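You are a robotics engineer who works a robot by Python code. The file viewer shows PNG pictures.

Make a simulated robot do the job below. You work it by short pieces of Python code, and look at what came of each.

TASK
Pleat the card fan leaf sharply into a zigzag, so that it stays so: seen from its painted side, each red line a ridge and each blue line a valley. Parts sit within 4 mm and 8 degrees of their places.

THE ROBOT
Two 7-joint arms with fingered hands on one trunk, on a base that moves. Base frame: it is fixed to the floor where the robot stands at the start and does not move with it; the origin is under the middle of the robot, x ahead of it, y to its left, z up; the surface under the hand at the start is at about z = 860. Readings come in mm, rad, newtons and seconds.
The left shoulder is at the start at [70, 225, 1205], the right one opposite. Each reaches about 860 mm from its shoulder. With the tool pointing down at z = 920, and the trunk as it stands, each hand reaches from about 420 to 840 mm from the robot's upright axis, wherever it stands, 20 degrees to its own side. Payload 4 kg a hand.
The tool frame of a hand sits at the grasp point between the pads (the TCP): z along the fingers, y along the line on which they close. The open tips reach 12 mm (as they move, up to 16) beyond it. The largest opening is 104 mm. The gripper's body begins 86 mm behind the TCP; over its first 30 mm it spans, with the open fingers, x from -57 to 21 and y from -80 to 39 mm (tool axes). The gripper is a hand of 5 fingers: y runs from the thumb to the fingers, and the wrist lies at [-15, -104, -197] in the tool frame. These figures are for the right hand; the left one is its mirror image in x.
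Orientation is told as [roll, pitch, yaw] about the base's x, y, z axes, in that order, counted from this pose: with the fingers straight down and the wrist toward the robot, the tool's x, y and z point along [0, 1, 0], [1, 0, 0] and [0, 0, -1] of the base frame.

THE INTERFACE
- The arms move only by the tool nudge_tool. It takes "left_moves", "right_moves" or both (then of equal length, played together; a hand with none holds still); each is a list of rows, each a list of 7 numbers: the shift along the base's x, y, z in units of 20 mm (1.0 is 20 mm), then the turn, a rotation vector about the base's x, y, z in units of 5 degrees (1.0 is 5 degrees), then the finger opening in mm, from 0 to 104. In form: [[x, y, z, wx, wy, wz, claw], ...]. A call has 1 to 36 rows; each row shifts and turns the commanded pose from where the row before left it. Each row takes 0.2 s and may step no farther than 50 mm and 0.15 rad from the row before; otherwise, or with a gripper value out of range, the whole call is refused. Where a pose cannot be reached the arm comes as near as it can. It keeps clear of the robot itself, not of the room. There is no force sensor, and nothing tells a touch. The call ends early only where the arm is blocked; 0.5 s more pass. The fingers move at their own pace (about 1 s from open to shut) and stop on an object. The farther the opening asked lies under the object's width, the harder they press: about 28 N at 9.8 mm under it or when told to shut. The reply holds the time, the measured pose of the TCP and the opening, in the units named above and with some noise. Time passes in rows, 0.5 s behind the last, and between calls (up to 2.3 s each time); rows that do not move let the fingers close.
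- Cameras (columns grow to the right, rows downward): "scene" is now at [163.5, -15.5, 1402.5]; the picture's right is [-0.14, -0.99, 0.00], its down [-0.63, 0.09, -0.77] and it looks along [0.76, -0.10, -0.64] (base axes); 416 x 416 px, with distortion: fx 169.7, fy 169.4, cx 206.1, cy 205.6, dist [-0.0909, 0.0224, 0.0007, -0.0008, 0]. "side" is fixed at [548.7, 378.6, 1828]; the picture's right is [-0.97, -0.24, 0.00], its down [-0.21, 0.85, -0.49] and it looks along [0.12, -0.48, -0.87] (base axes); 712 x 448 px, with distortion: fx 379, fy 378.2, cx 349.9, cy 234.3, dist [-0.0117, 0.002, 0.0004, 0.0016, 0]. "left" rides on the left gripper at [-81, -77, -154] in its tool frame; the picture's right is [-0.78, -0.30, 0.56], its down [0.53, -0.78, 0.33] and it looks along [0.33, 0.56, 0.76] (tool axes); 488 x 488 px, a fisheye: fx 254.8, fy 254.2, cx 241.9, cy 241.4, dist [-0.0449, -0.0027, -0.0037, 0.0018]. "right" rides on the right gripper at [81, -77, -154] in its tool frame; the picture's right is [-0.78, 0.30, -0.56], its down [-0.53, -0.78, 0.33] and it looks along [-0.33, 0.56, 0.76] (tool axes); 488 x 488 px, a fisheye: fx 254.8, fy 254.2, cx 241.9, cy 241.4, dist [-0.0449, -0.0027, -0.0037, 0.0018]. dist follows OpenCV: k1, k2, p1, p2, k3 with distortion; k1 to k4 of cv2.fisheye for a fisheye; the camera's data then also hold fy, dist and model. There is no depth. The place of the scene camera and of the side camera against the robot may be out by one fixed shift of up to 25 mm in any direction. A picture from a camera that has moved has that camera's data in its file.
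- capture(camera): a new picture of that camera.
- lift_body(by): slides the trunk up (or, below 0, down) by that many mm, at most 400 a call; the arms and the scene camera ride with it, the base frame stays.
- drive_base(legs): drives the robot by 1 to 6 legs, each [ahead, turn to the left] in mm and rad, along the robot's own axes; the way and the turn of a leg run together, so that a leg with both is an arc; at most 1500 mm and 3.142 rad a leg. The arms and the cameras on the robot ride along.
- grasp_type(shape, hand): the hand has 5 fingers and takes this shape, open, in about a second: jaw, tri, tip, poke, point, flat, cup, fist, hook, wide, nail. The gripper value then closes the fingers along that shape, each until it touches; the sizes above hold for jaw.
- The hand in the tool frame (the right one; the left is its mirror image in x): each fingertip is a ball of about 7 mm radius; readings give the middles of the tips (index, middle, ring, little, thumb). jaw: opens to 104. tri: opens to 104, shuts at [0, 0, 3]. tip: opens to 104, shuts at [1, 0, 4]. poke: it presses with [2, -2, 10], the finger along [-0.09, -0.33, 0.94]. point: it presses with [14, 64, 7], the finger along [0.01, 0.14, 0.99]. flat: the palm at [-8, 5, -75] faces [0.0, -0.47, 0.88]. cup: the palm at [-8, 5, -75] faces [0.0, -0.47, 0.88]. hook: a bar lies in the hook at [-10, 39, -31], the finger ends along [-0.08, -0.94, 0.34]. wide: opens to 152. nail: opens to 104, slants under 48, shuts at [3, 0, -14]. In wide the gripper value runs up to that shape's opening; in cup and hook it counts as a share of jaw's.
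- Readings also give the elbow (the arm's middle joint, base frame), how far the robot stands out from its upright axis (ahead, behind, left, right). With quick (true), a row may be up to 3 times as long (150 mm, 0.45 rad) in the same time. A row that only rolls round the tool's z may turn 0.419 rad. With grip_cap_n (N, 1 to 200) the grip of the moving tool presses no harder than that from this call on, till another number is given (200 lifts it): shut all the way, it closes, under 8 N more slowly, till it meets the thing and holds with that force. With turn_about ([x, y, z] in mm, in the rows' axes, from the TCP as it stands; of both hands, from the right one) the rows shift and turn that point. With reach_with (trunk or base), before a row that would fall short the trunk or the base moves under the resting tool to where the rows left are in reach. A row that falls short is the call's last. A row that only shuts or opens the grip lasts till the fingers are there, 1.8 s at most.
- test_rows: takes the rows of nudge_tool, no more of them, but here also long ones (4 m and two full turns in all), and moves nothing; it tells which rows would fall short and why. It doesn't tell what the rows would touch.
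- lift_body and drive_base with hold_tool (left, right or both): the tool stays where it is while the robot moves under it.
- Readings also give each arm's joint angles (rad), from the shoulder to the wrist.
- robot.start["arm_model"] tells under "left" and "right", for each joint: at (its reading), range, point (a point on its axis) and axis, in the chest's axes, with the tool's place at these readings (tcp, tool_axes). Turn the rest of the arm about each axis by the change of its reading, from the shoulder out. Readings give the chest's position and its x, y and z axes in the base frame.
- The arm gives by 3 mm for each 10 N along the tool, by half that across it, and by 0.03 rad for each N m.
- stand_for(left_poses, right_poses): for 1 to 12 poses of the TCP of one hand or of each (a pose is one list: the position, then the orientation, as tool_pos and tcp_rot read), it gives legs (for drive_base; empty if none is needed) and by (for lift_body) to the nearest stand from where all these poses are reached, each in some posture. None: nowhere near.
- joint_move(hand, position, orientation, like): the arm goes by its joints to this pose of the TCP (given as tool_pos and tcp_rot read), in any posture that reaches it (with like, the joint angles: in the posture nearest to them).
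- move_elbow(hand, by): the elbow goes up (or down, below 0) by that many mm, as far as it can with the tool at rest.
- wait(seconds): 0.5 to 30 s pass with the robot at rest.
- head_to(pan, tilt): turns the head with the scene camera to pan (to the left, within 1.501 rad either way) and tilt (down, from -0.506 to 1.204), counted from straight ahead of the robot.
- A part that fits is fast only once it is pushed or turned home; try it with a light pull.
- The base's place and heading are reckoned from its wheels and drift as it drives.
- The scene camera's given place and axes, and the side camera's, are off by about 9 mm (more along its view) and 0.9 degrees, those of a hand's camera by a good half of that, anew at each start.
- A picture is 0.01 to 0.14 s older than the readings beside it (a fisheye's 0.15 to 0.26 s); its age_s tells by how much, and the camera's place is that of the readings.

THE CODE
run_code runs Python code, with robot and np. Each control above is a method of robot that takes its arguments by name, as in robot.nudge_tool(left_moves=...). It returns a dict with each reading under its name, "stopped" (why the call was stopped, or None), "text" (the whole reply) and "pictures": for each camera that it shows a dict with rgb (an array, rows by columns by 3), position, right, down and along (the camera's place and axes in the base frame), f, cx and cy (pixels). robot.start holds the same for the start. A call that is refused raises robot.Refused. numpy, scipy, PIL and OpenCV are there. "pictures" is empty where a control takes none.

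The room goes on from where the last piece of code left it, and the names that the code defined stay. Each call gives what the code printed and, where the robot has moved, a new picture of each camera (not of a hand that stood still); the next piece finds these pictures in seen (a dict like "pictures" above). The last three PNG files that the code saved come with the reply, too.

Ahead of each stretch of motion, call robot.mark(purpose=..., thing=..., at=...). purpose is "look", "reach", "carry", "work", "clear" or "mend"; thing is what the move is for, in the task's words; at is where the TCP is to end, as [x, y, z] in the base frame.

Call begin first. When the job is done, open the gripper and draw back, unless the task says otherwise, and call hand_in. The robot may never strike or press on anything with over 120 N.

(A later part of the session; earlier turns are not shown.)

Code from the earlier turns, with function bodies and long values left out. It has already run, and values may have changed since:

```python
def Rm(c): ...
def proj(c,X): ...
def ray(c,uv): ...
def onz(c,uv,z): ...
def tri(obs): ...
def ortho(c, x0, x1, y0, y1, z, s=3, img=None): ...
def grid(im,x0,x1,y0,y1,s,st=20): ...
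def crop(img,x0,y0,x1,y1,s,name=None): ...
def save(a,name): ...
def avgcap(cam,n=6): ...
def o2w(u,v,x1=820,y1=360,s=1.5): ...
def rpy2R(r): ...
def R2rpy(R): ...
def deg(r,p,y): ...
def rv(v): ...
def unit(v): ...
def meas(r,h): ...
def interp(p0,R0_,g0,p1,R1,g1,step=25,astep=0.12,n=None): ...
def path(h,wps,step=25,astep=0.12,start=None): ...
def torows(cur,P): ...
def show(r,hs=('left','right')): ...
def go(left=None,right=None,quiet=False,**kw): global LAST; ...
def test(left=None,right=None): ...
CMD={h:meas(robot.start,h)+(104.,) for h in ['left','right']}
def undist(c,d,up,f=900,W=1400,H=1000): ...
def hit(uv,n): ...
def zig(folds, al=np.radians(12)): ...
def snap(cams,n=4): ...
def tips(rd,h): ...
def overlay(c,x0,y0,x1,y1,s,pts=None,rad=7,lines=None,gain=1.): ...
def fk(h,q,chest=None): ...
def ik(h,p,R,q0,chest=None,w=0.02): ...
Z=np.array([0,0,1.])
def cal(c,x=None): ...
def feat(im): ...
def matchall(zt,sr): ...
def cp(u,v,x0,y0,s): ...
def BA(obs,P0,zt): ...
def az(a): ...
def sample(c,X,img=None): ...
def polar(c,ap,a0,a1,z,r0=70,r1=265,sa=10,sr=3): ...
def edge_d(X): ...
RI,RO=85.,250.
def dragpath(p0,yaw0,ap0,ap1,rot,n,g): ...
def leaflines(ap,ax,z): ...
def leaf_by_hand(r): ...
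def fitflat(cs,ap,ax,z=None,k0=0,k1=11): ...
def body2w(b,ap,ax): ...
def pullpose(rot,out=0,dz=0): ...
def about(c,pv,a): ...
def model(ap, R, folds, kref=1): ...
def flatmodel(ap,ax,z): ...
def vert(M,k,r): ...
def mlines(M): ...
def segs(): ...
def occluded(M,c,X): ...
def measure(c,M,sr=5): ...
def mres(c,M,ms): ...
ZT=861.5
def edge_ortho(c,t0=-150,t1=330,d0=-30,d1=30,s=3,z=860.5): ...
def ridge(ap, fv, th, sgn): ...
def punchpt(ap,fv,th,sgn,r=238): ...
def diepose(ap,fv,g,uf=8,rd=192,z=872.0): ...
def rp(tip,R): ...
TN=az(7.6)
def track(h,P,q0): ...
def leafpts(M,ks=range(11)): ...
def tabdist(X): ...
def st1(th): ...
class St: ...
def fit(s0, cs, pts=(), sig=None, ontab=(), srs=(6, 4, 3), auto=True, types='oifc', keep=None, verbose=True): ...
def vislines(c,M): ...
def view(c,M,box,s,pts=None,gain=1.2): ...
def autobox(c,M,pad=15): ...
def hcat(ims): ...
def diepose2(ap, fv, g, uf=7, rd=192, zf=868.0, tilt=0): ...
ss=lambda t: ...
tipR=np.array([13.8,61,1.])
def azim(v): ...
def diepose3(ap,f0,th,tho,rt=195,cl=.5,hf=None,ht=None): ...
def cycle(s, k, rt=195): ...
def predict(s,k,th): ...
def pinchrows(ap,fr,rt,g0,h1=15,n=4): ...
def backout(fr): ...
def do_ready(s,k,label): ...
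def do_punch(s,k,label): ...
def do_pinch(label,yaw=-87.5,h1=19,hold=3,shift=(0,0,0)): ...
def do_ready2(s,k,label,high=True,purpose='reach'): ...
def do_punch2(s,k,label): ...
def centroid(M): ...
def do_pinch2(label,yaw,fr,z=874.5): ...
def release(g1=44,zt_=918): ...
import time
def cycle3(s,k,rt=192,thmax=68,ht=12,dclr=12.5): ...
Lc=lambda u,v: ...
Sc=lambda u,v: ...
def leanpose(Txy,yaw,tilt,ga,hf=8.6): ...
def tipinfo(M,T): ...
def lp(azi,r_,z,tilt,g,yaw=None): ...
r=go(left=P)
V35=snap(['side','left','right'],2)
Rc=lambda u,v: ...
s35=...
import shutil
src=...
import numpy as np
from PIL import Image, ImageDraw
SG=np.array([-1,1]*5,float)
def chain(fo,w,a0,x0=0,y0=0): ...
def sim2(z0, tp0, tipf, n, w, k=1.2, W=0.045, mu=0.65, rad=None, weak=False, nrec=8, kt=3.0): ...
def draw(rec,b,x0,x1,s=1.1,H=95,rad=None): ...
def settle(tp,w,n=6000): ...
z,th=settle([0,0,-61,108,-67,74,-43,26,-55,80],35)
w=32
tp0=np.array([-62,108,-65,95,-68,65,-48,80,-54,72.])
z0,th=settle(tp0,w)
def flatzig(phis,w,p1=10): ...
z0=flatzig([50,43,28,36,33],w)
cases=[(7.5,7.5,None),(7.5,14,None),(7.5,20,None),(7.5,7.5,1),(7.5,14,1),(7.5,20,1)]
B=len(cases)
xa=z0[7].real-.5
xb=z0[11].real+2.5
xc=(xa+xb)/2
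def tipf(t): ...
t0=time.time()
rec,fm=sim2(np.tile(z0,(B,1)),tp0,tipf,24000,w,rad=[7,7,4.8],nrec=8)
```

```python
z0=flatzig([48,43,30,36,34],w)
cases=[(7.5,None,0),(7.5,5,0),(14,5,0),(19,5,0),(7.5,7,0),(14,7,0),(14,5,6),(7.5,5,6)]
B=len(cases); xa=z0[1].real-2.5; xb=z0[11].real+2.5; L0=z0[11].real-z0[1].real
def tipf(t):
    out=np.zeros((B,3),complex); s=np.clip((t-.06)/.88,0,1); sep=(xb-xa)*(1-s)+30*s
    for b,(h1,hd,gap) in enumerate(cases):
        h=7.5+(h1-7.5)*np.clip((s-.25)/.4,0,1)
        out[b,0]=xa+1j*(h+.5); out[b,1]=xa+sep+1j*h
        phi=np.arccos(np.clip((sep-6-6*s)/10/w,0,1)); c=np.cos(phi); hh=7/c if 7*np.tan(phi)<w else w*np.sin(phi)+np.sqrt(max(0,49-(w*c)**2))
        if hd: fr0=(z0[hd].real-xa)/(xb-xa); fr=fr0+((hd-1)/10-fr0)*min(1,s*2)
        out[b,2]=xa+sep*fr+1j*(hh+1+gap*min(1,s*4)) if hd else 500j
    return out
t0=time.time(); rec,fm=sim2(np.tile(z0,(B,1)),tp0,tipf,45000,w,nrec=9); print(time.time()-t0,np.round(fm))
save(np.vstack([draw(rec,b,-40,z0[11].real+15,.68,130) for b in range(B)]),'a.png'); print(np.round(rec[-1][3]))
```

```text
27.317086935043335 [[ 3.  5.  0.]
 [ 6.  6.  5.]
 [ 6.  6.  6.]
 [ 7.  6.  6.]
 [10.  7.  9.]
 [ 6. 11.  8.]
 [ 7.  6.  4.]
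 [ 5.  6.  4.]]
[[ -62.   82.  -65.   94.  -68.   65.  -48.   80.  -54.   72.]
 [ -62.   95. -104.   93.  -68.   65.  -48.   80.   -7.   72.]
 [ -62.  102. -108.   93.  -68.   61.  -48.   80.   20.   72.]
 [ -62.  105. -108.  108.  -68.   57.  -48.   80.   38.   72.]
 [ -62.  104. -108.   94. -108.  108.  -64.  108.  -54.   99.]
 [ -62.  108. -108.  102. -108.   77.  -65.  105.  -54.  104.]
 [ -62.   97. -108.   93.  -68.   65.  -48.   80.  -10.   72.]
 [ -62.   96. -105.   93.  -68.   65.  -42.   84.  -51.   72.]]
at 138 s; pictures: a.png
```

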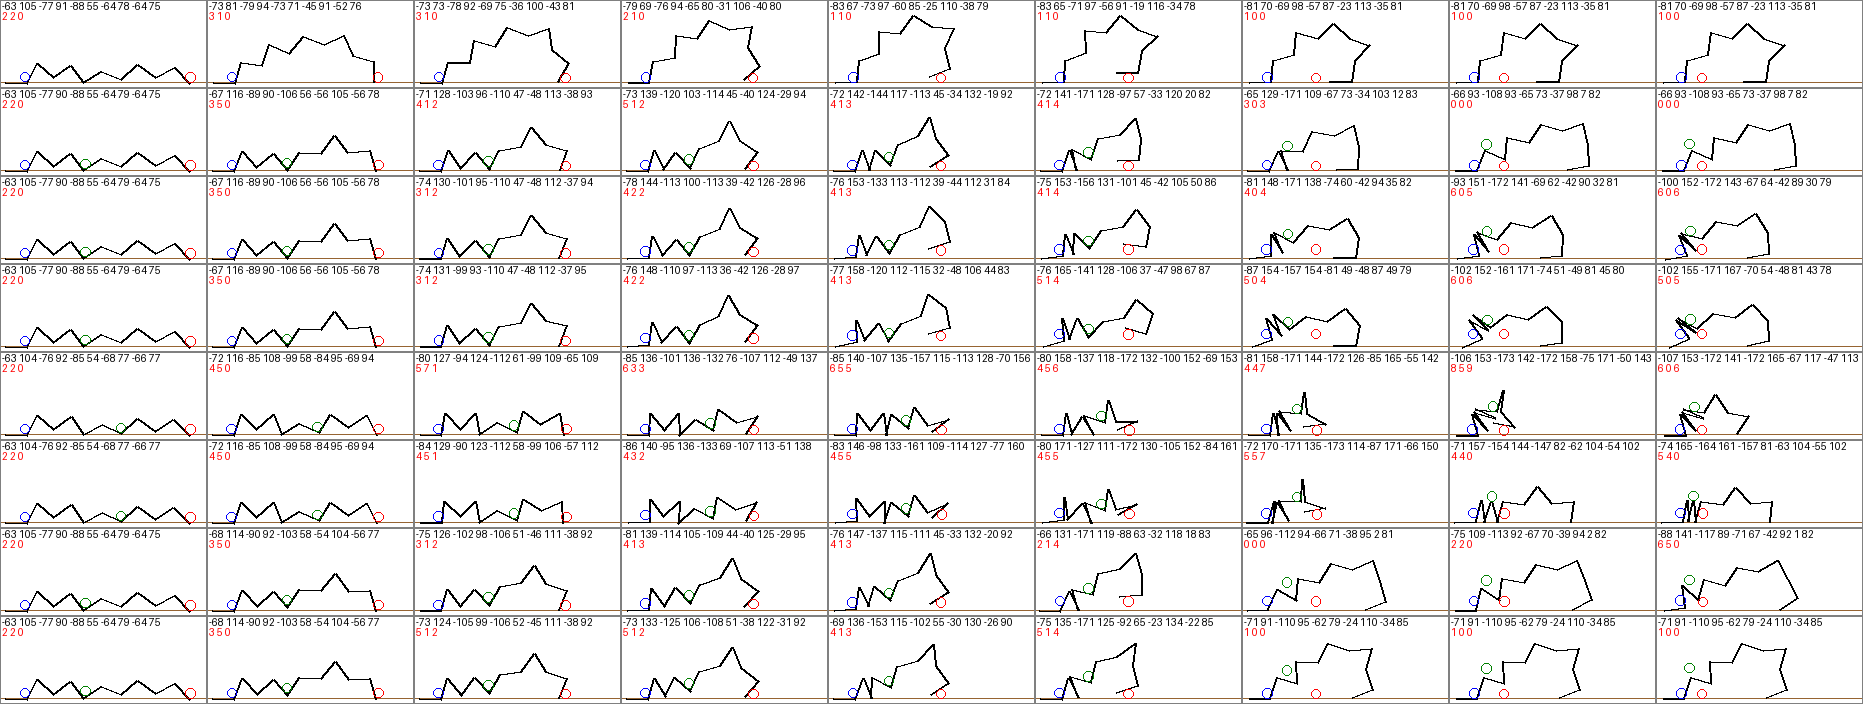

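```python
Vs=snap(['scene'],4); V35['scene']=Vs['scene']
T=tips(r,'left'); print(r['left_fingertips'],np.round(T,1))
a=overlay(cal(V35['scene']),125,185,205,265,10,T,gain=1.7); b=overlay(s35.C[2],200,115,300,215,8,T,gain=1.7); c=overlay(s35.C[0],100,170,280,370,4,T,gain=1.7)
save(hcat([a,b]),'a.png'); save(c,'b.png')
```

```text
[[-6.8, 38.2, 4.2], [11.6, 37.8, 5.0], [27.3, 38.8, 0.9], [43.0, 41.0, -12.4], [-0.3, -38.9, 2.9]] [[510.7  -1.5 915.6]
 [527.7   5.7 914.8]
 [542.6  10.7 918.9]
 [558.   14.5 932.2]
 [488.   72.5 916.5]]
at 138 s; pictures: a.png, b.png
```

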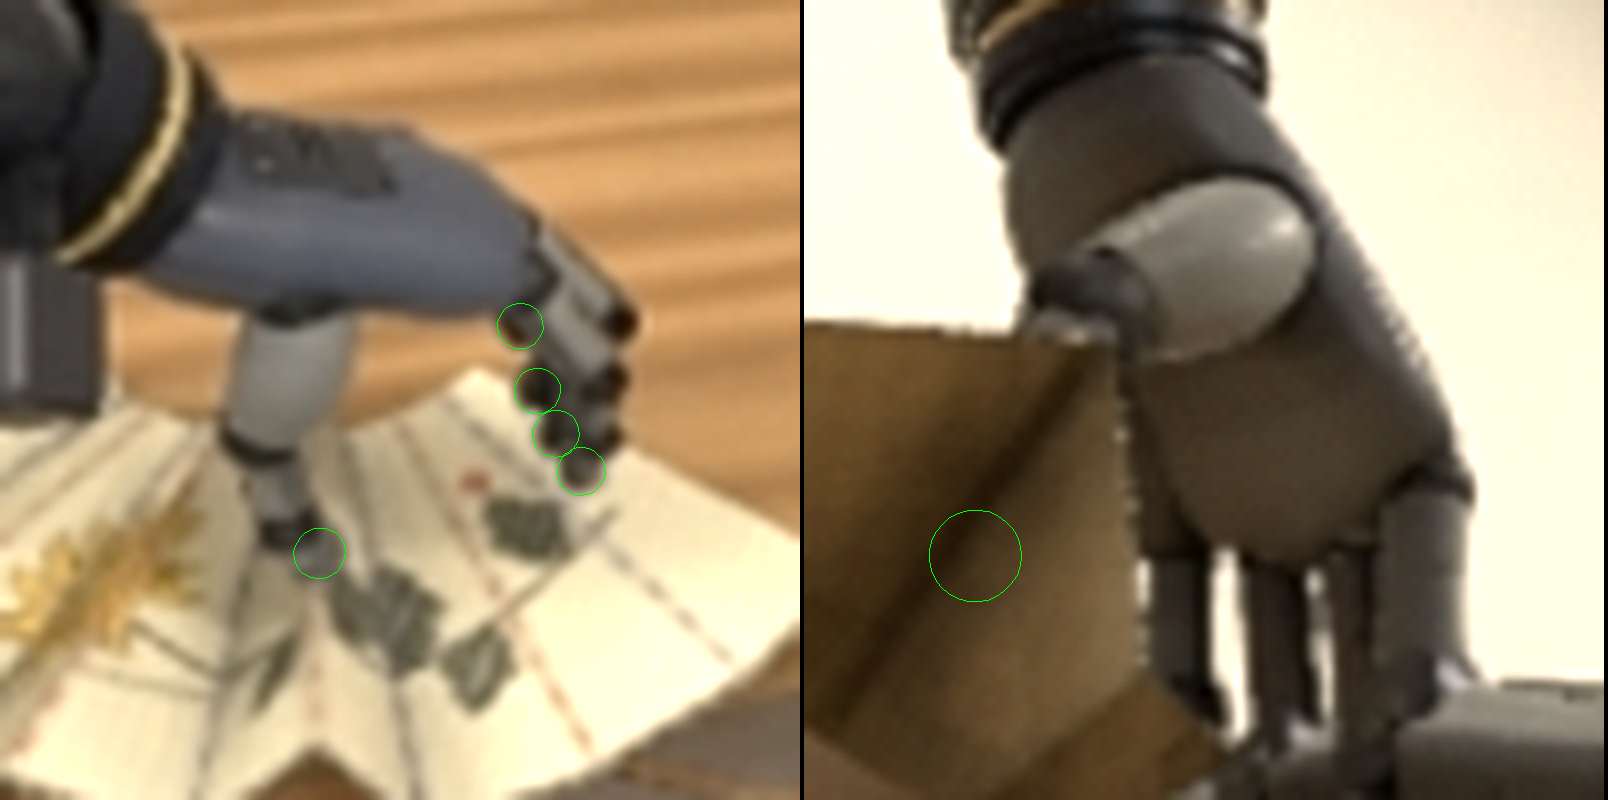

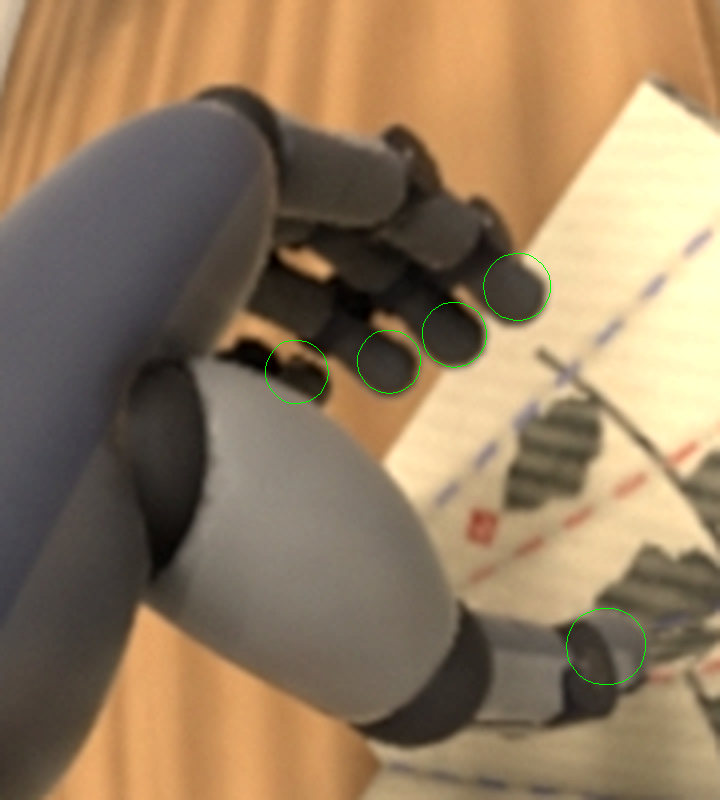

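```python
cS=cal(V35['scene']); cR=s35.C[2]; cL=s35.C[0]; pT,RT=meas(r,'left')
Sx=lambda u,v:cp(u,v,125,185,10); Rx=lambda u,v:cp(u-804,v,200,115,8); Lx=lambda u,v:cp(u,v,100,170,4)
for nm,obs in dict(thumbIP=[(cS,Sx(287,528)),(cL,Lx(586,672))],thumbMCP=[(cS,Sx(256,440)),(cL,Lx(425,668)),(cR,Rx(1098,298))],thenar=[(cS,Sx(290,360)),(cL,Lx(305,545)),(cR,Rx(1210,268))],
   idxDIP=[(cS,Sx(600,438)),(cL,Lx(484,232))],idxPIP=[(cS,Sx(600,378)),(cL,Lx(402,175))],idxMCP=[(cS,Sx(530,272)),(cL,Lx(235,135)),(cR,Rx(1425,480))]).items():
    X,e=tri(obs); print(nm,np.round((X-pT)@RT,1),np.round(e,1),'px/mm left',round(4*254/np.linalg.norm(X-cL['position']),1))
```

```text
thumbIP [ -5.9 -46.1 -17.2] [0.6 0.6] px/mm left 6.3
thumbMCP [ -6.4 -46.2 -54. ] [0.6 1.1 1.1] px/mm left 7.8
thenar [-10.4 -33.4 -77. ] [1.5 2.1 1.8] px/mm left 8.8
idxDIP [-10.4  43.9 -10. ] [0.4 0.4] px/mm left 5.0
idxPIP [-10.6  46.  -33.9] [0.2 0.2] px/mm left 5.4
idxMCP [-11.6  28.4 -79.9] [2.2 1.8 1.4] px/mm left 6.8
at 138 s; pictures: none, as the robot has not moved
```

```python
HG=[0,62,104]
HP=[((7,4),(38.2,4.2),(59,3)),((18,-9),(43.9,-10),(62,-12)),((28,-30),(46,-34),(60,-38)),((-7.5,3),(-38.7,3),(-60,2)),((-21,-13),(-46,-17),(-63,-19)),((-32,-49),(-46,-54),(-56,-57))]
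HR=[7,7.3,9,7,8,10.5]
def hand2(F,T_):
    # finger tip F, thumb tip T_ (complex) -> 6 sphere centres
    g=abs(T_-F)-14.5; P=np.array([-np.interp(g,HG,[a[0] for a in p])-1j*np.interp(g,HG,[a[1] for a in p]) for p in HP])
    if g>104 or g<0: P[3:]+=(g-np.clip(g,0,104))
    e=(T_-F)/(P[3]-P[0]); e/=abs(e); return F+(P-P[0])*e
def draw(rec,b,x0,x1,s=1.1,H=95,rad=None):
    ims=[]
    for z,q,th,tp,F in rec:
        im=Image.new('RGB',(int((x1-x0)*s),int(H*s)),'white'); D=ImageDraw.Draw(im); P=lambda c:((c.real-x0)*s,(H-5-c.imag)*s)
        D.line([P(x0+0j),P(x1+0j)],fill=(150,100,50)); D.line([P(c) for c in z[b]],fill='black',width=2)
        for j,c in enumerate(q[b]):
            r=rad[j]; D.ellipse([P(c-r+r*1j),P(c+r-r*1j)],outline=['blue','red','green'][min(j//3,2)])
        D.text((2,0),' '.join('%d'%abs(x) for x in th[b]),fill='black'); D.text((2,10),' '.join('%.0f'%abs(x) for x in F[b]),fill='red'); D.rectangle([0,0,im.size[0]-1,im.size[1]-1],outline='gray'); ims.append(np.array(im))
    return np.hstack(ims)
w=32; tp0=np.array([-80,108,-66,65,-67,74,-43,26,-55,80.])
z0=flatzig([46,30,33,12,40],w,p1=34)
# (thumb valley, final finger h, final thumb h, hold-down valley)
cases=[(5,7.5,8,0),(5,16,16,0),(5,12,22,0),(5,7.5,8,1),(5,16,16,1),(5,16,16,3),(3,14,14,0),(3,14,24,0),(3,14,24,1)]
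B=len(cases)
def tipf(t):
    out=np.zeros((B,7),complex); s=np.clip((t-.08)/.84,0,1)
    for b,(kv,hf,ht,hd) in enumerate(cases):
        xa=z0[0].real-6; xb=z0[kv].real; sep=(xb-xa)*(1-s)+(14+kv)*s; a=np.clip((s-.3)/.4,0,1)
        F=xb-sep+1j*(7.5+(hf-7.5)*a); T_=xb+1j*(9+(ht-9)*a); out[b,:6]=hand2(F,T_)
        if hd:
            x1=max(z0[1].real,F.real+8); phi=np.arccos(np.clip((xb-x1)/(kv-1)/w,0,1)); x=x1+(xb-x1)*(hd-1)/(kv-1)
            out[b,6]=x+1j*(4.8/np.cos(min(phi,1.1))+1+max(0,s-.55)*300)
        else: out[b,6]=500j
    return out
t0=time.time(); rec,fm=sim2(np.tile(z0,(B,1)),tp0,tipf,30000,w,rad=HR+[4.8],nrec=9); print(time.time()-t0); print(np.round(fm))
save(np.vstack([draw(rec,b,-50,160,1.0,100,HR+[4.8]) for b in range(B)]),'a.png'); print(np.round(rec[-1][3]))
```

```text
22.562960386276245
[[ 2.  9.  1. 13.  0.  0.  0.]
 [ 2.  8.  1.  9.  0.  0.  0.]
 [ 2.  6.  1.  7.  0.  0.  0.]
 [13.  4.  4. 10.  0.  0.  8.]
 [15.  6.  2.  4.  0.  0.  8.]
 [12.  7.  0. 10.  0.  0. 16.]
 [ 6.  3.  0.  5.  0.  0.  0.]
 [ 8.  5.  0.  9.  0.  0.  0.]
 [10. 16.  0.  6.  0.  0. 10.]]
[[ -80.  108.  -79.   83.  -71.   65.  -43.   26.  -55.   80.]
 [ -80.  108.  -66.   86.  -74.   56.  -43.   26.  -55.   80.]
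 [ -80.  108.  -66.   90.  -67.   67.  -43.   26.  -55.   80.]
 [   3.  108.  -62.   51.  -67.   74.  -43.   26.  -55.   80.]
 [ -33.  108.  -39.   65.  -67.   60.  -43.   26.  -55.   80.]
 [-108.  108. -108.   89.  -67.   74.  -43.   26.  -55.   80.]
 [-108.  108.  -66.   65.  -67.   74.  -43.   26.  -55.   80.]
 [ -96.  108.  -66.   65.  -67.   74.  -43.   26.  -55.   80.]
 [-108.   95.  -66.   65.  -67.   74.  -43.   26.  -55.   80.]]
at 138 s; pictures: a.png
```

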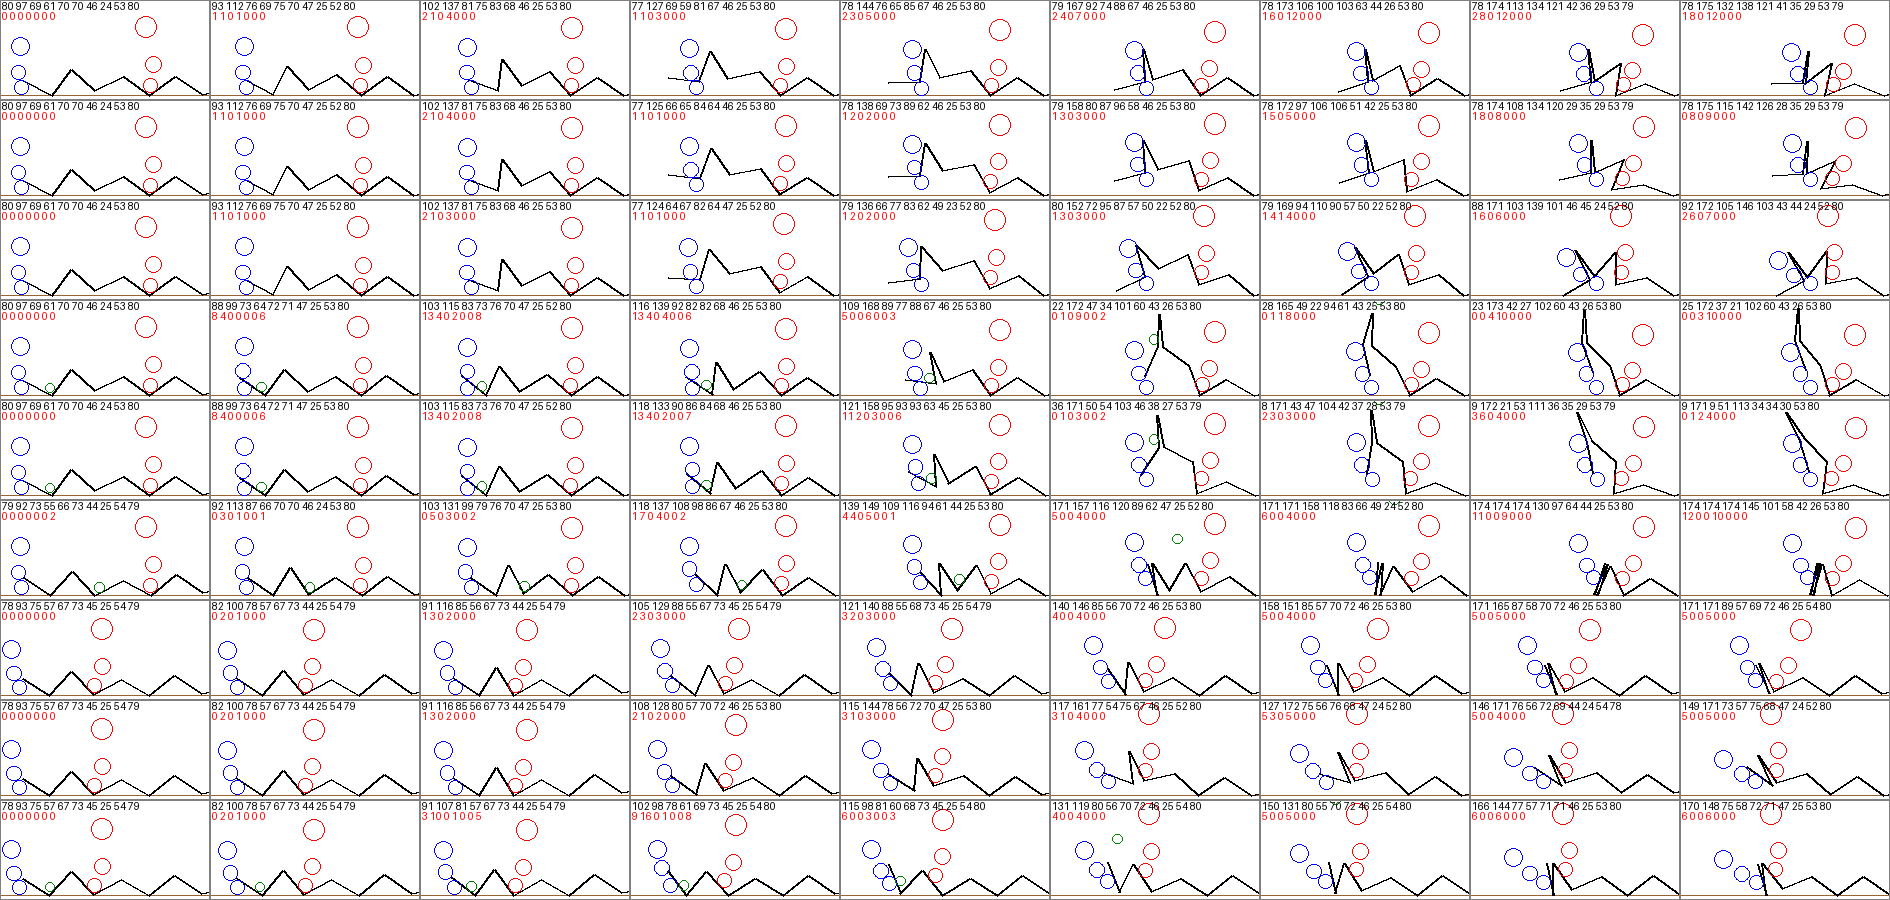

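```python
s35b=St(np.r_[s35.ap[:2],ZT+.3],rv([0,0,np.radians(azim(s35.M()[1][3])+36)]),np.r_[0,0,s35.fo[2:]]); s35b.info()
L,Rr=cycle3(s35b,2)
AL_=path('left',[(L[0][0]+Z*22,L[0][1],L[0][2]+1.5,2),(L[0][0]+Z*8,None,None,1),(L[0][0],None,None,2)])
t0=Rr[0][0].copy(); t0[2]=min(t0[2]-8,850-(Rr[0][1]@tipR)[2])
AR_=path('right',[(t0-Z*4-TN*10,Rr[0][1],0,3),(t0,None,0,2)])
t=test(left=AL_+L,right=AR_+Rr); print(t[:60]); assert t.startswith('every')
robot.mark(purpose='reach',thing='card fan leaf: last red line',at=list(L[0][0]))
r=go(left=AL_,right=AR_); print(r['time_s'])
V36=snap(['side','left'],2); T=list(tips(r,'left'))+[tips(r,'right')[0]]; print(np.round(T,1))
s36=fit(s35b,[V36['left'],V36['side']],sig=np.r_[5,5,1,.5,.5,3,[2]*2,[6]*8],ontab=(0,1,3),srs=(6,5,4,3))
M=s36.M(); ims=[]
for c in s36.C:
    b=autobox(c,M,25); sc=850/max(b[2]-b[0],b[3]-b[1]); ims.append(view(c,M,b,sc,T))
save(hcat(ims),'a.png'); tipinfo(M,T)
```

```text
apex [673.1 100.7 861.8] edge_d 208.7 folds [  0.    0.  -63.5 104.4 -72.3  68.9 -45.3  23.5 -53.   78.1]
 azim [-131.9 -143.9 -155.9 -167.9 -173.3  177.7  167.2  158.1  146.1  134.8  124.8  116.3]
 z_out [  0.3   0.3   0.3   0.3  46.8  12.1  37.6   3.7   7.6  -9.7  19.3 -17.4]
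 z_in [ 0.3  0.3  0.3  0.3 16.1  4.3 13.   1.5  2.8 -3.1  6.8 -5.7]
 d_out [ 18.7 -10.9 -31.  -40.5 -36.9 -37.3 -23.   -8.8  21.5  57.7  94.8 128.9]
f0 192.1 tho 63.5 g [63.8 63.8 60.6 57.  53.1 49.2 44.7 40.4 35.9 32.  27.9 24.8] 
 tip d [-17.5 -17.9 -18.3 -18.8 -19.3 -19.8 -20.4 -21.  -21.6 -22.3 -23.  -23.7] 
 tip z [-7.3  0.9  8.8 14.6 19.1 22.4 25.1 26.8 27.8 28.  27.4 26.2] 
 r [236.  236.1 236.  235.7 235.4 235.1 234.9 234.8 234.7 234.8 235.1 235.4]
every row is in reach
left fingertips at the last pose, as n
left pos [509.7  25.4 872.1] rpy [  0.3  -0.6 -53.9] grip 64.5 err [ 0.8 -1.4 -0.5] [ 0.2 -0.2  0. ] q [ 1.52  0.65 -1.59  1.91  1.27 -0.93  0.41]
right pos [459.3 -10.2 787.2] rpy [ -4.9 -87.9  23. ] grip 0.0 err [-0.6 -1.8  2. ] [-0.2  0.  -0. ] q [ 0.54  0.48 -1.66  1.61 -1.77 -1.47  2.18]
139.2
[[528.5 -10.8 868.2]
 [541.4   0.1 868.7]
 [554.5   9.  872. ]
 [567.7  17.  884.6]
 [486.8  58.8 868.1]
 [456.7   3.6 849.7]]
apex [672.4 102.  861.9] edge_d 208.2 folds [  0.3  -0.6 -65.1 101.8 -72.   68.1 -37.4  33.1 -61.   71.4]
 azim [-132.3 -144.3 -156.3 -168.3 -173.4  177.   166.9  157.1  145.1  135.1  124.5  115.7]
 z_out [  0.1   0.   -0.4  -0.2  47.   15.2  43.8  13.1  13.5 -15.    9.7 -26.1]
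 z_in [ 0.3  0.2  0.1  0.2 16.2  5.4 15.1  4.7  4.8 -4.9  3.5 -8.6]
 d_out [ 16.8 -12.4 -32.1 -41.2 -37.4 -37.1 -22.1  -7.   24.   56.4  95.2 130.9]
 sd folds [1.  1.7 1.6 1.  2.1 1.8 3.  2.7 2.6 2.5] rms 0.63 [30, 56]
r 183 az 218.1 h 6.7 ['P1 n=6.6 s0=30.4 s1=7.8']
r 166 az 217.9 h 7.2 ['P1 n=7.1 s0=28.2 s1=6.5']
r 151 az 218.3 h 10.5 ['P1 n=10.4 s0=24.4 s1=6.9']
r 137 az 219.1 h 23.1 []
r 191 az 193.1 h 6.6 ['P3 n=6.7 s0=34.9 s1=4.8', 'P4 n=7.2 s0=4.0 s1=35.6']
r 237 az 204.5 h -11.8 ['P2 n=-11.4 s0=45.9 s1=3.5', 'P3 n=-11.4 s0=-3.6 s1=52.9']
at 139 s; pictures: scene, right, left, side, a.png
```

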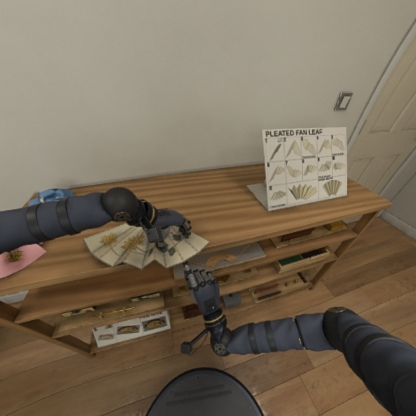

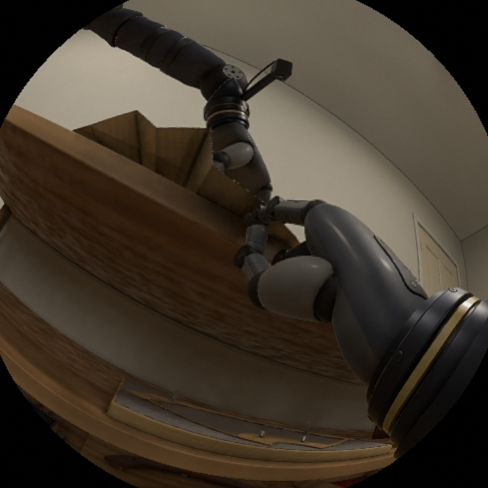

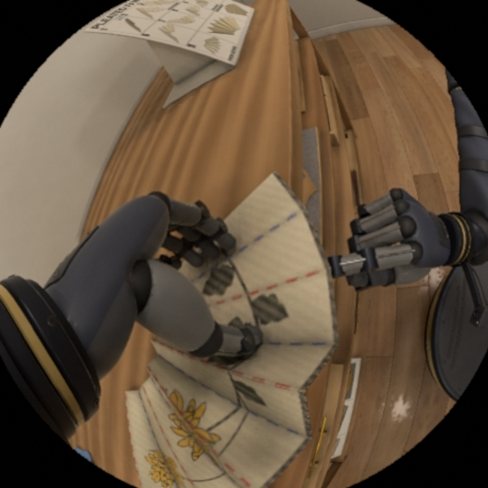

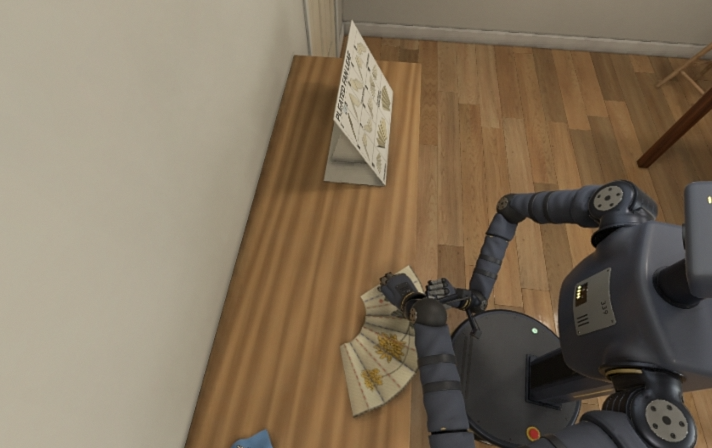

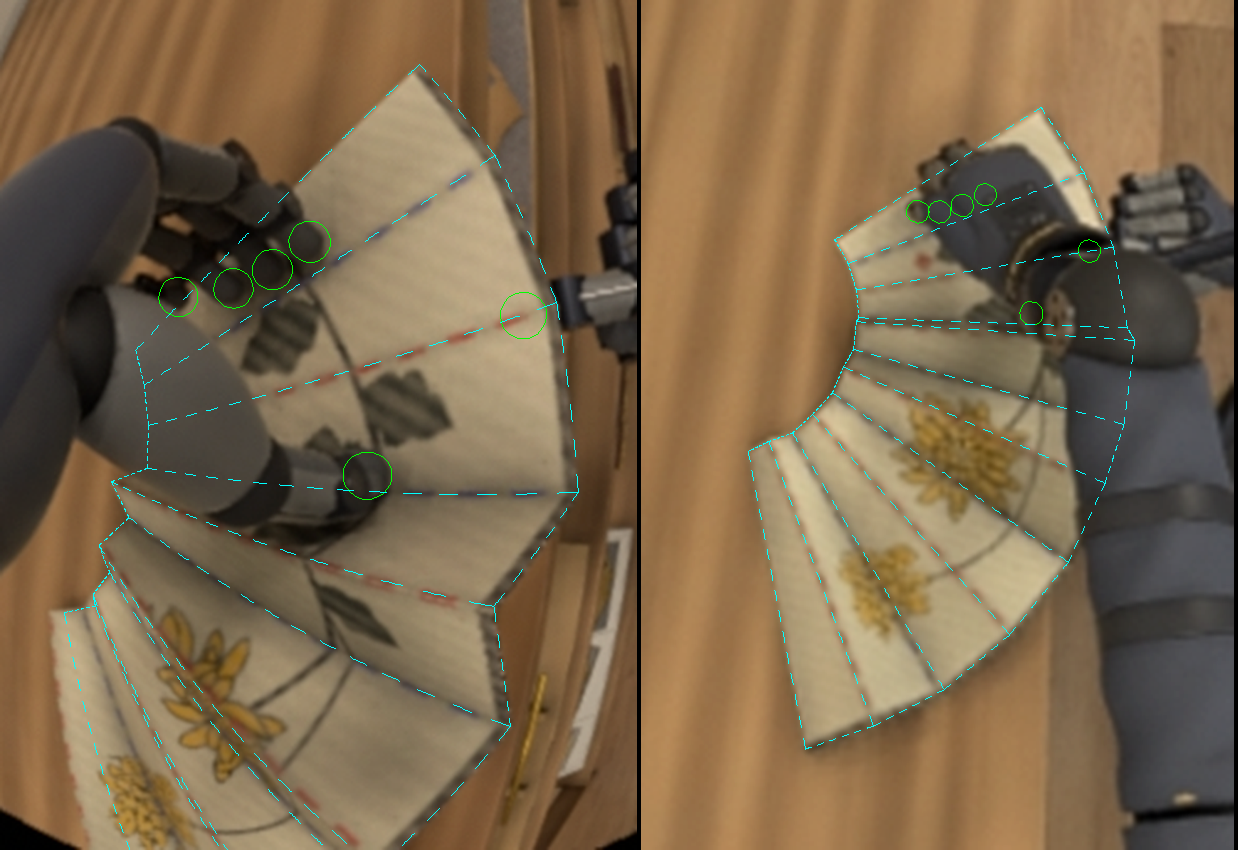

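```python
L,Rr=cycle3(s36,2)
L=[(p+Z*.4,R,CMD['left'][2] if abs(g-CMD['left'][2])<3 else g) for p,R,g in L]
robot.mark(purpose='work',thing='card fan leaf: raise the last ridge',at=list(Rr[-1][0]))
r=go(left=L+[L[-1]]*2,right=Rr); print(r['time_s'],r['left_fingertips'])
V37=snap(['side','left','right'],1); T=list(tips(r,'left'))+[tips(r,'right')[0]]; print(np.round(T,1))
save(hcat([crop(V37['left']['rgb'],120,120,360,488,3),crop(V37['side']['rgb'],320,240,440,420,6)]),'a.png')
```

```text
f0 191.7 tho 65.3 g [63.8 63.8 60.6 57.  53.1 49.2 44.7 40.4 35.9 32.  27.9 24.8] 
 tip d [-18.6 -18.9 -19.4 -19.8 -20.3 -20.8 -21.3 -21.9 -22.5 -23.1 -23.9 -24.5] 
 tip z [-7.3  0.9  8.8 14.6 19.1 22.4 25.1 26.8 27.8 28.  27.4 26.2] 
 r [236.  236.1 236.  235.7 235.4 235.1 234.9 234.8 234.7 234.8 235.1 235.4]
left pos [491.5  47.5 875. ] rpy [  0.    3.2 -69. ] grip 31.8 err [ 0.9 -0.9  0.4] [-0.4 -0.2  0.3] q [ 1.52  0.69 -1.56  1.87  1.54 -0.97 -0.02]
right pos [448.1  22.5 827.4] rpy [ -6.8 -88.   24.4] grip 95.9 err [-0.3 -1.2  0.6] [-0.2 -0.1 -0.1] q [ 0.54  0.43 -1.64  1.73 -1.74 -1.42  2.02]
142.5 [[-5.0, 22.8, 4.1], [11.7, 24.2, 4.0], [28.7, 24.0, -1.2], [42.2, 21.6, -11.6], [0.7, -19.6, 1.9]]
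[[494.9  24.7 869.6]
 [511.   29.4 869.7]
 [526.9  35.4 874.9]
 [538.9  41.9 885.4]
 [485.1  66.1 874.2]
 [445.5  36.3 889.9]]
at 142 s; pictures: scene, right, left, side, a.png
```

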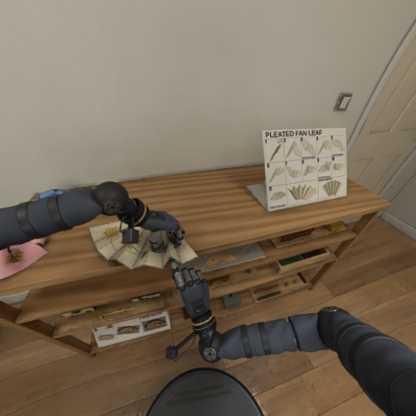

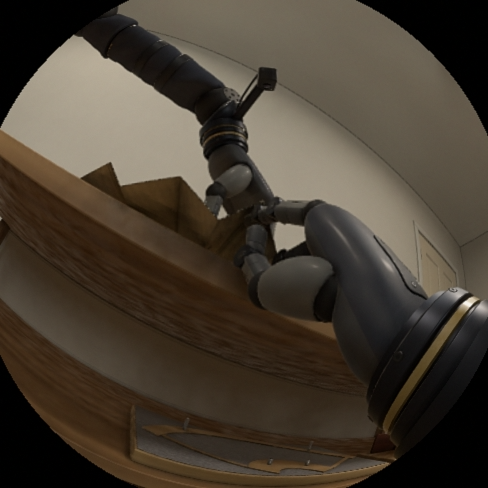

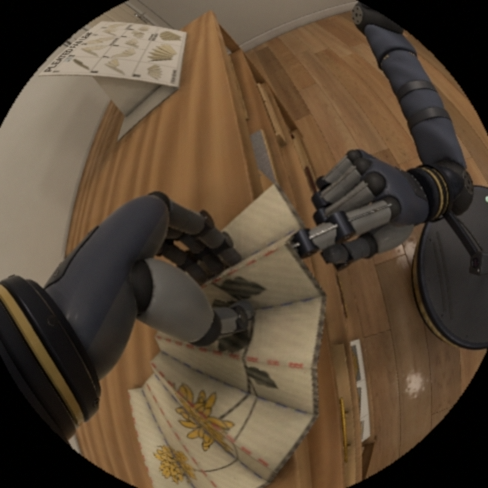

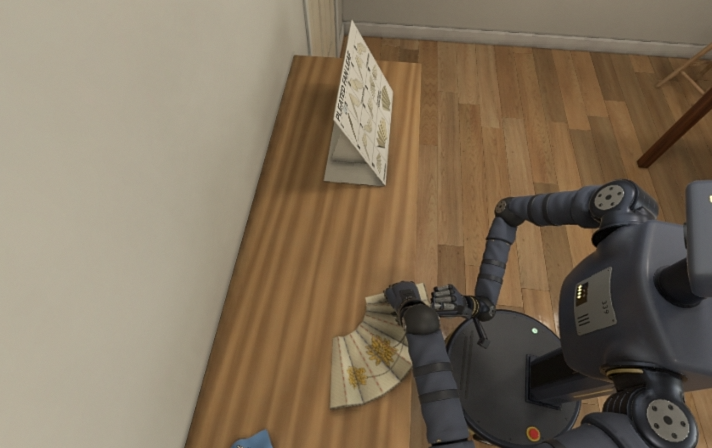

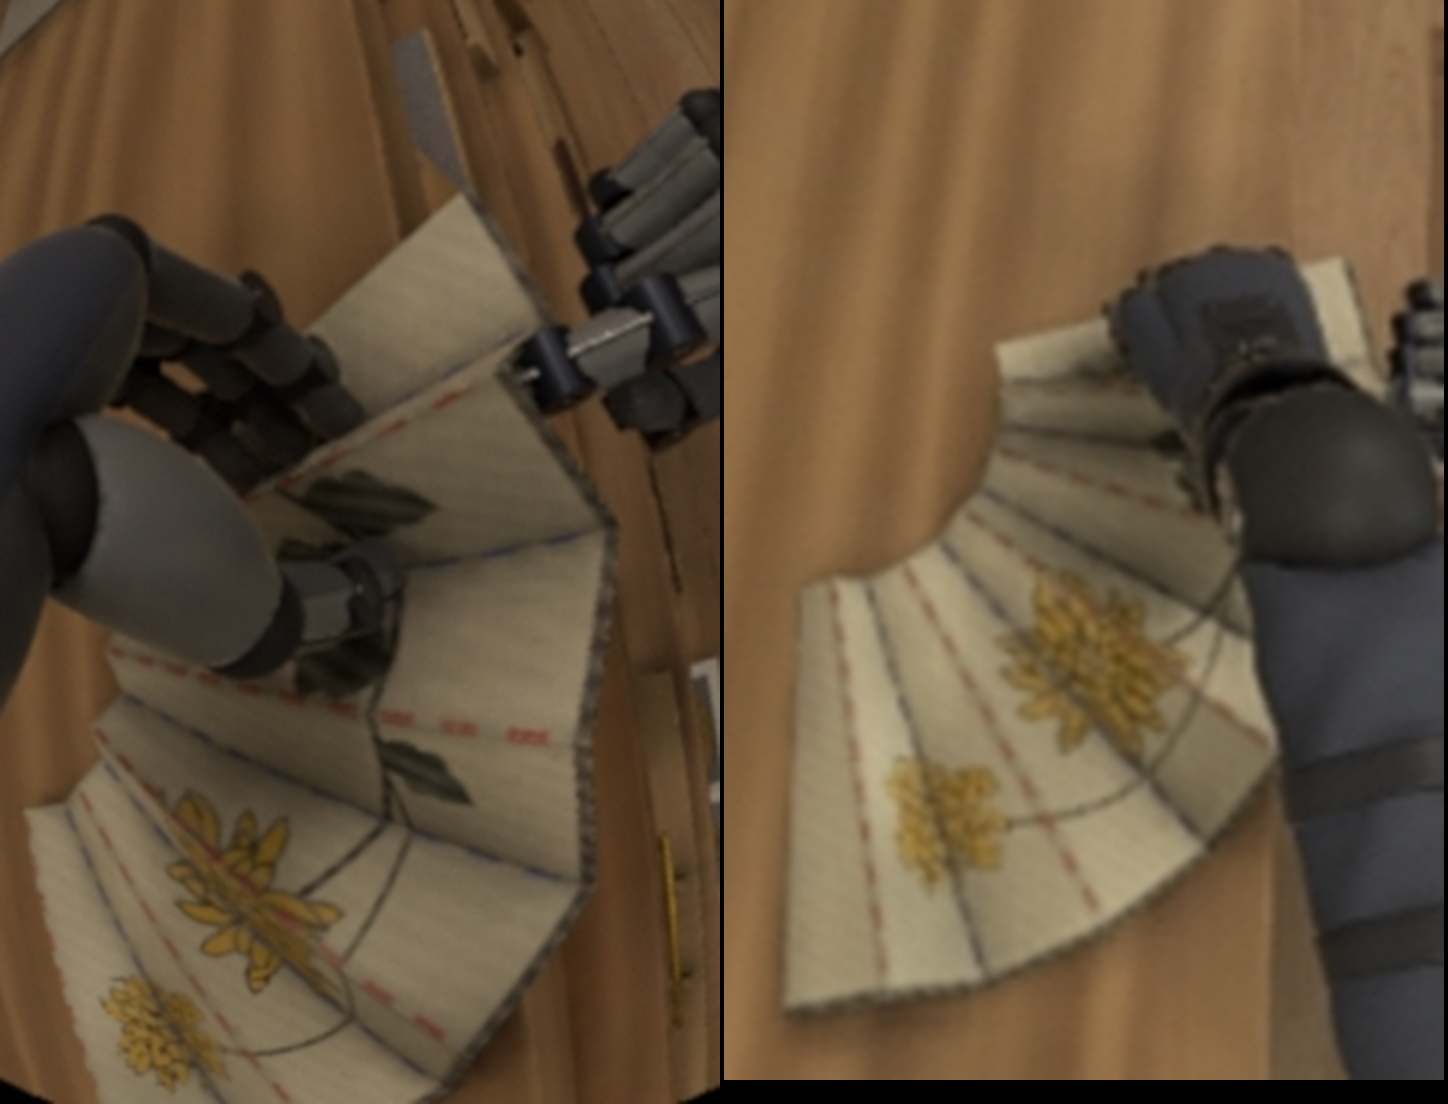

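```python
pts=[(0,0,RO,Lc(467,188)),(0,2,RO,Lc(507,364)),(0,3,RO,Lc(618,526)),(0,4,RO,Lc(590,741)),(0,5,RO,Lc(596,886)),(0,6,RO,Lc(481,1054)),(0,7,RO,Lc(450,1090)),(0,10,RI,Lc(24,808)),(0,9,RI,Lc(66,801)),(0,6,RI,Lc(93,726)),(0,5,RI,Lc(122,693)),(0,4,RI,Lc(106,650)),
(1,0,RO,Sc(1350,256)),(1,0,RI,Sc(995,345)),(1,11,RO,Sc(785,1014)),(1,11,RI,Sc(800,588)),(1,9,RO,Sc(991,985)),(1,10,RO,Sc(888,1000)),(1,7,RO,Sc(1212,851))]
g=St(s36.ap,rv([0,0,np.radians(-16)])@s36.R,[-58,118,-92,65,-70,70,-45,25,-54,80])
s37=fit(g,[V37['left'],V37['side']],pts=pts,sig=np.r_[15,15,3,3,3,15,[25]*10],ontab=(0,1,11),srs=(3,3))
M=s37.M(); ims=[]
for c in s37.C:
    b=autobox(c,M,25); sc=850/max(b[2]-b[0],b[3]-b[1]); ims.append(view(c,M,b,sc,T))
save(hcat(ims),'a.png'); tipinfo(M,T); print(edge_d(centroid(M)))
```

```text
apex [675.6  80.9 861.6] edge_d 208.5 folds [-60.9 117.4 -87.2  62.6 -72.6  71.3 -44.3  22.9 -54.5  79.4]
 azim [-151.2 -163.2 -169.1 -175.6  173.9  164.   154.5  144.5  132.7  121.   112.   102.6]
 z_out [ 0.1  0.1 45.4  1.5 27.1 -2.3 30.1  1.  10.2 -1.6 32.8 -0.1]
 z_in [ 0.1  0.1 15.5  0.6  9.3 -0.7 10.3  0.4  3.5 -0.5 11.2  0. ]
 d_out [-24.5 -38.3 -36.9 -41.1 -33.  -20.6   0.5  25.8  64.8 109.1 146.9 186.6]
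 sd folds [1.6 0.9 0.9 1.  1.2 1.3 1.9 2.8 1.8 1.8] rms 0.63 [30, 53]
 pt res [1.2 0.1 0.4 0.3 0.7 1.9 0.3 0.8 0.8 1.3 0.4 0.7 0.5 0.1 0.5 0.2 0.7 0.7 0.5]
r 189 az 197.3 h 8.1 ['P1 n=8.1 s0=37.8 s1=1.6', 'P2 n=5.3 s0=6.3 s1=33.2']
r 173 az 197.4 h 8.2 ['P1 n=8.1 s0=34.1 s1=1.7', 'P2 n=5.5 s0=6.2 s1=29.8']
r 156 az 197.0 h 13.4 ['P1 n=13.3 s0=31.7 s1=0.6', 'P2 n=7.0 s0=11.3 s1=21.3']
r 144 az 195.9 h 23.9 ['P2 n=9.7 s0=21.9 s1=8.2', 'P3 n=-11.7 s0=-4.8 s1=34.6']
r 191 az 184.5 h 12.7 ['P3 n=6.1 s0=30.2 s1=9.8', 'P4 n=10.1 s0=5.6 s1=34.2']
r 236 az 191.0 h 28.4 ['P2 n=-7.0 s0=36.4 s1=12.8', 'P3 n=-8.2 s0=12.2 s1=37.1']
74.54189439722238
at 142 s; pictures: a.png
```

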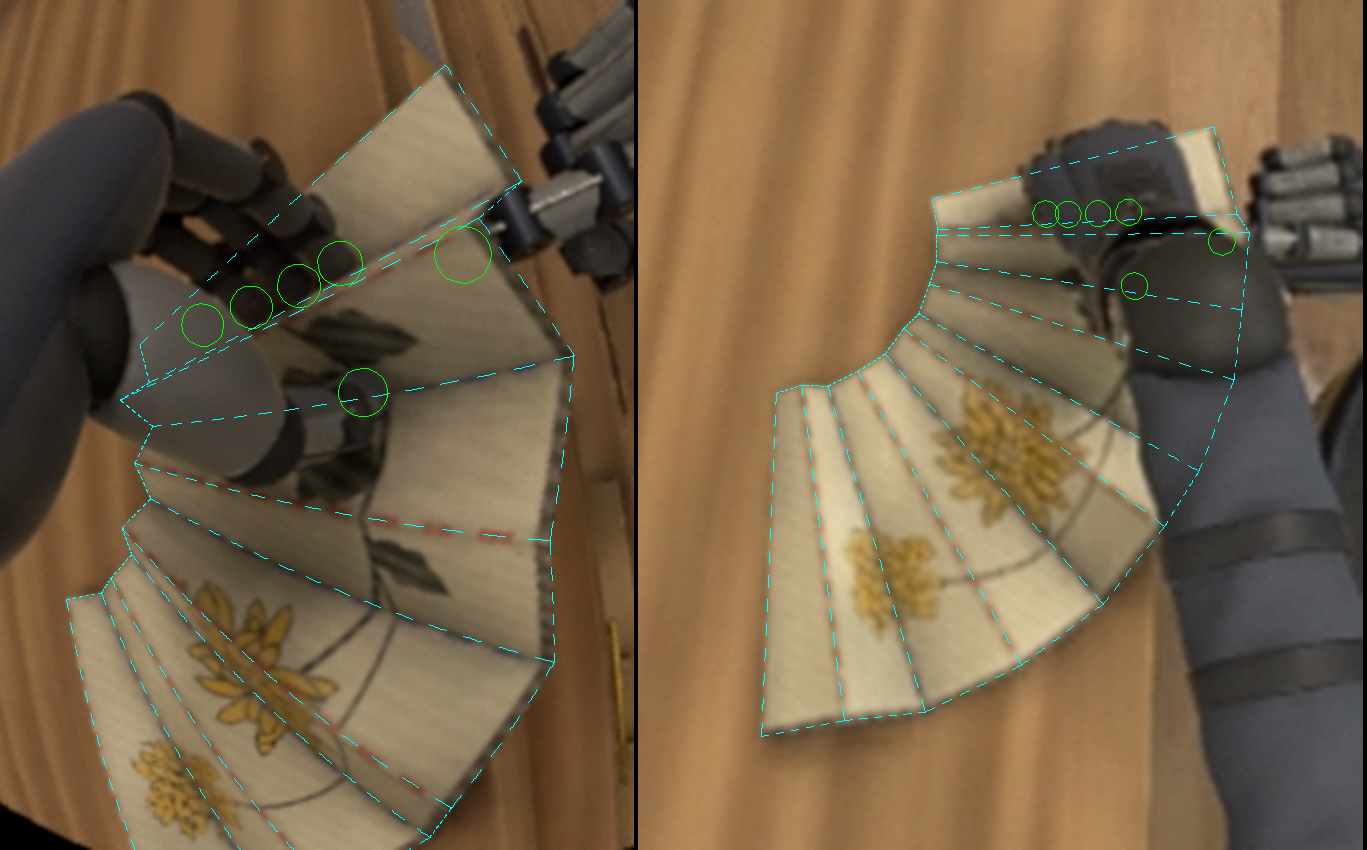

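```python
w=38.5
HP2=HP[:3]+[tuple(tuple((np.array(a)+np.array(b))/2) for a,b in zip(HP[i],HP[i+1])) for i in (0,1)]
def hand3(F,T_):
    P=hand2(F,T_); return np.r_[P[:2],(P[0]+P[1])/2,P[1]*.65+P[2]*.35,P[1]*.3+P[2]*.7,P[2],P[3:5],(P[3]+P[4])/2,P[4]*.7+P[5]*.3,P[5]]
HR3=[7,7.3,7,7.6,8.2,9,7,8,7.3,8.5,10.5]
def draw(rec,b,x0,x1,s=1.1,H=95,rad=None):
    ims=[]
    for z,q,th,tp,F in rec:
        im=Image.new('RGB',(int((x1-x0)*s),int(H*s)),'white'); D=ImageDraw.Draw(im); P=lambda c:((c.real-x0)*s,(H-5-c.imag)*s)
        D.line([P(x0+0j),P(x1+0j)],fill=(150,100,50))
        for j,c in enumerate(q[b]):
            r=rad[j]; D.ellipse([P(c-r+r*1j),P(c+r-r*1j)],outline='blue' if j<6 else 'red' if j<11 else 'green')
        D.line([P(c) for c in z[b]],fill='black',width=2)
        D.text((2,0),' '.join('%d'%abs(x) for x in th[b]),fill='black'); D.text((2,10),'%.0f %.0f %.0f'%(abs(F[b,:6].sum()),abs(F[b,6:11].sum()),abs(F[b,11:].sum())),fill='red'); D.rectangle([0,0,im.size[0]-1,im.size[1]-1],outline='gray'); ims.append(np.array(im))
    return np.hstack(ims)
cases=[(c1,c2,hf,ht) for c1,c2 in [(-55,72),(-68,72),(-78,75)] for hf,ht in [(14,14),(17,17),(17,11)]]
B=len(cases); tp0=np.array([[c1,c2,-64,76,-67,74,-43,26,-55,80.] for c1,c2,_,_ in cases])
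Z0=np.array([flatzig([c2/2-2,33,35,12,40],w,p1=-c1-c2/2+2) for c1,c2,_,_ in cases])
def tipf(t):
    out=np.zeros((B,11),complex); s=np.clip((t-.05)/.9,0,1)
    for b,(c1,c2,hf,ht) in enumerate(cases):
        z0=Z0[b]; xa=z0[0].real-7; xb=z0[3].real; sep=(xb-xa)*(1-s)+17*s; a=np.clip((s-.3)/.4,0,1)
        out[b]=hand3(xb-sep+1j*(7.5+(hf-7.5)*a),xb+1j*(9+(ht-9)*a))
    return out
t0=time.time(); rec,fm=sim2(Z0,tp0,tipf,26000,w,rad=HR3,nrec=9,kt=1.5); print(time.time()-t0)
save(np.vstack([draw(rec,b,-55,135,1.05,90,HR3) for b in range(B)]),'a.png'); print(np.round(rec[-1][3]))
```

```text
19.522403717041016
[[-108.  108.  -64.   76.  -67.   74.  -43.   26.  -55.   80.]
 [-108.  108.  -64.   76.  -67.   74.  -43.   26.  -55.   80.]
 [-108.  102.  -64.   76.  -67.   74.  -43.   26.  -55.   80.]
 [-107.  108.  -64.   76.  -67.   74.  -43.   26.  -55.   80.]
 [-108.  105.  -64.   76.  -67.   74.  -43.   26.  -55.   80.]
 [-108.  106.  -64.   76.  -67.   74.  -43.   26.  -55.   80.]
 [-102.  108.  -64.   76.  -67.   74.  -43.   26.  -55.   80.]
 [-102.  108.  -64.   76.  -67.   74.  -43.   26.  -55.   80.]
 [ -99.  107.  -69.   70.  -67.   74.  -43.   26.  -55.   80.]]
at 142 s; pictures: a.png
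```

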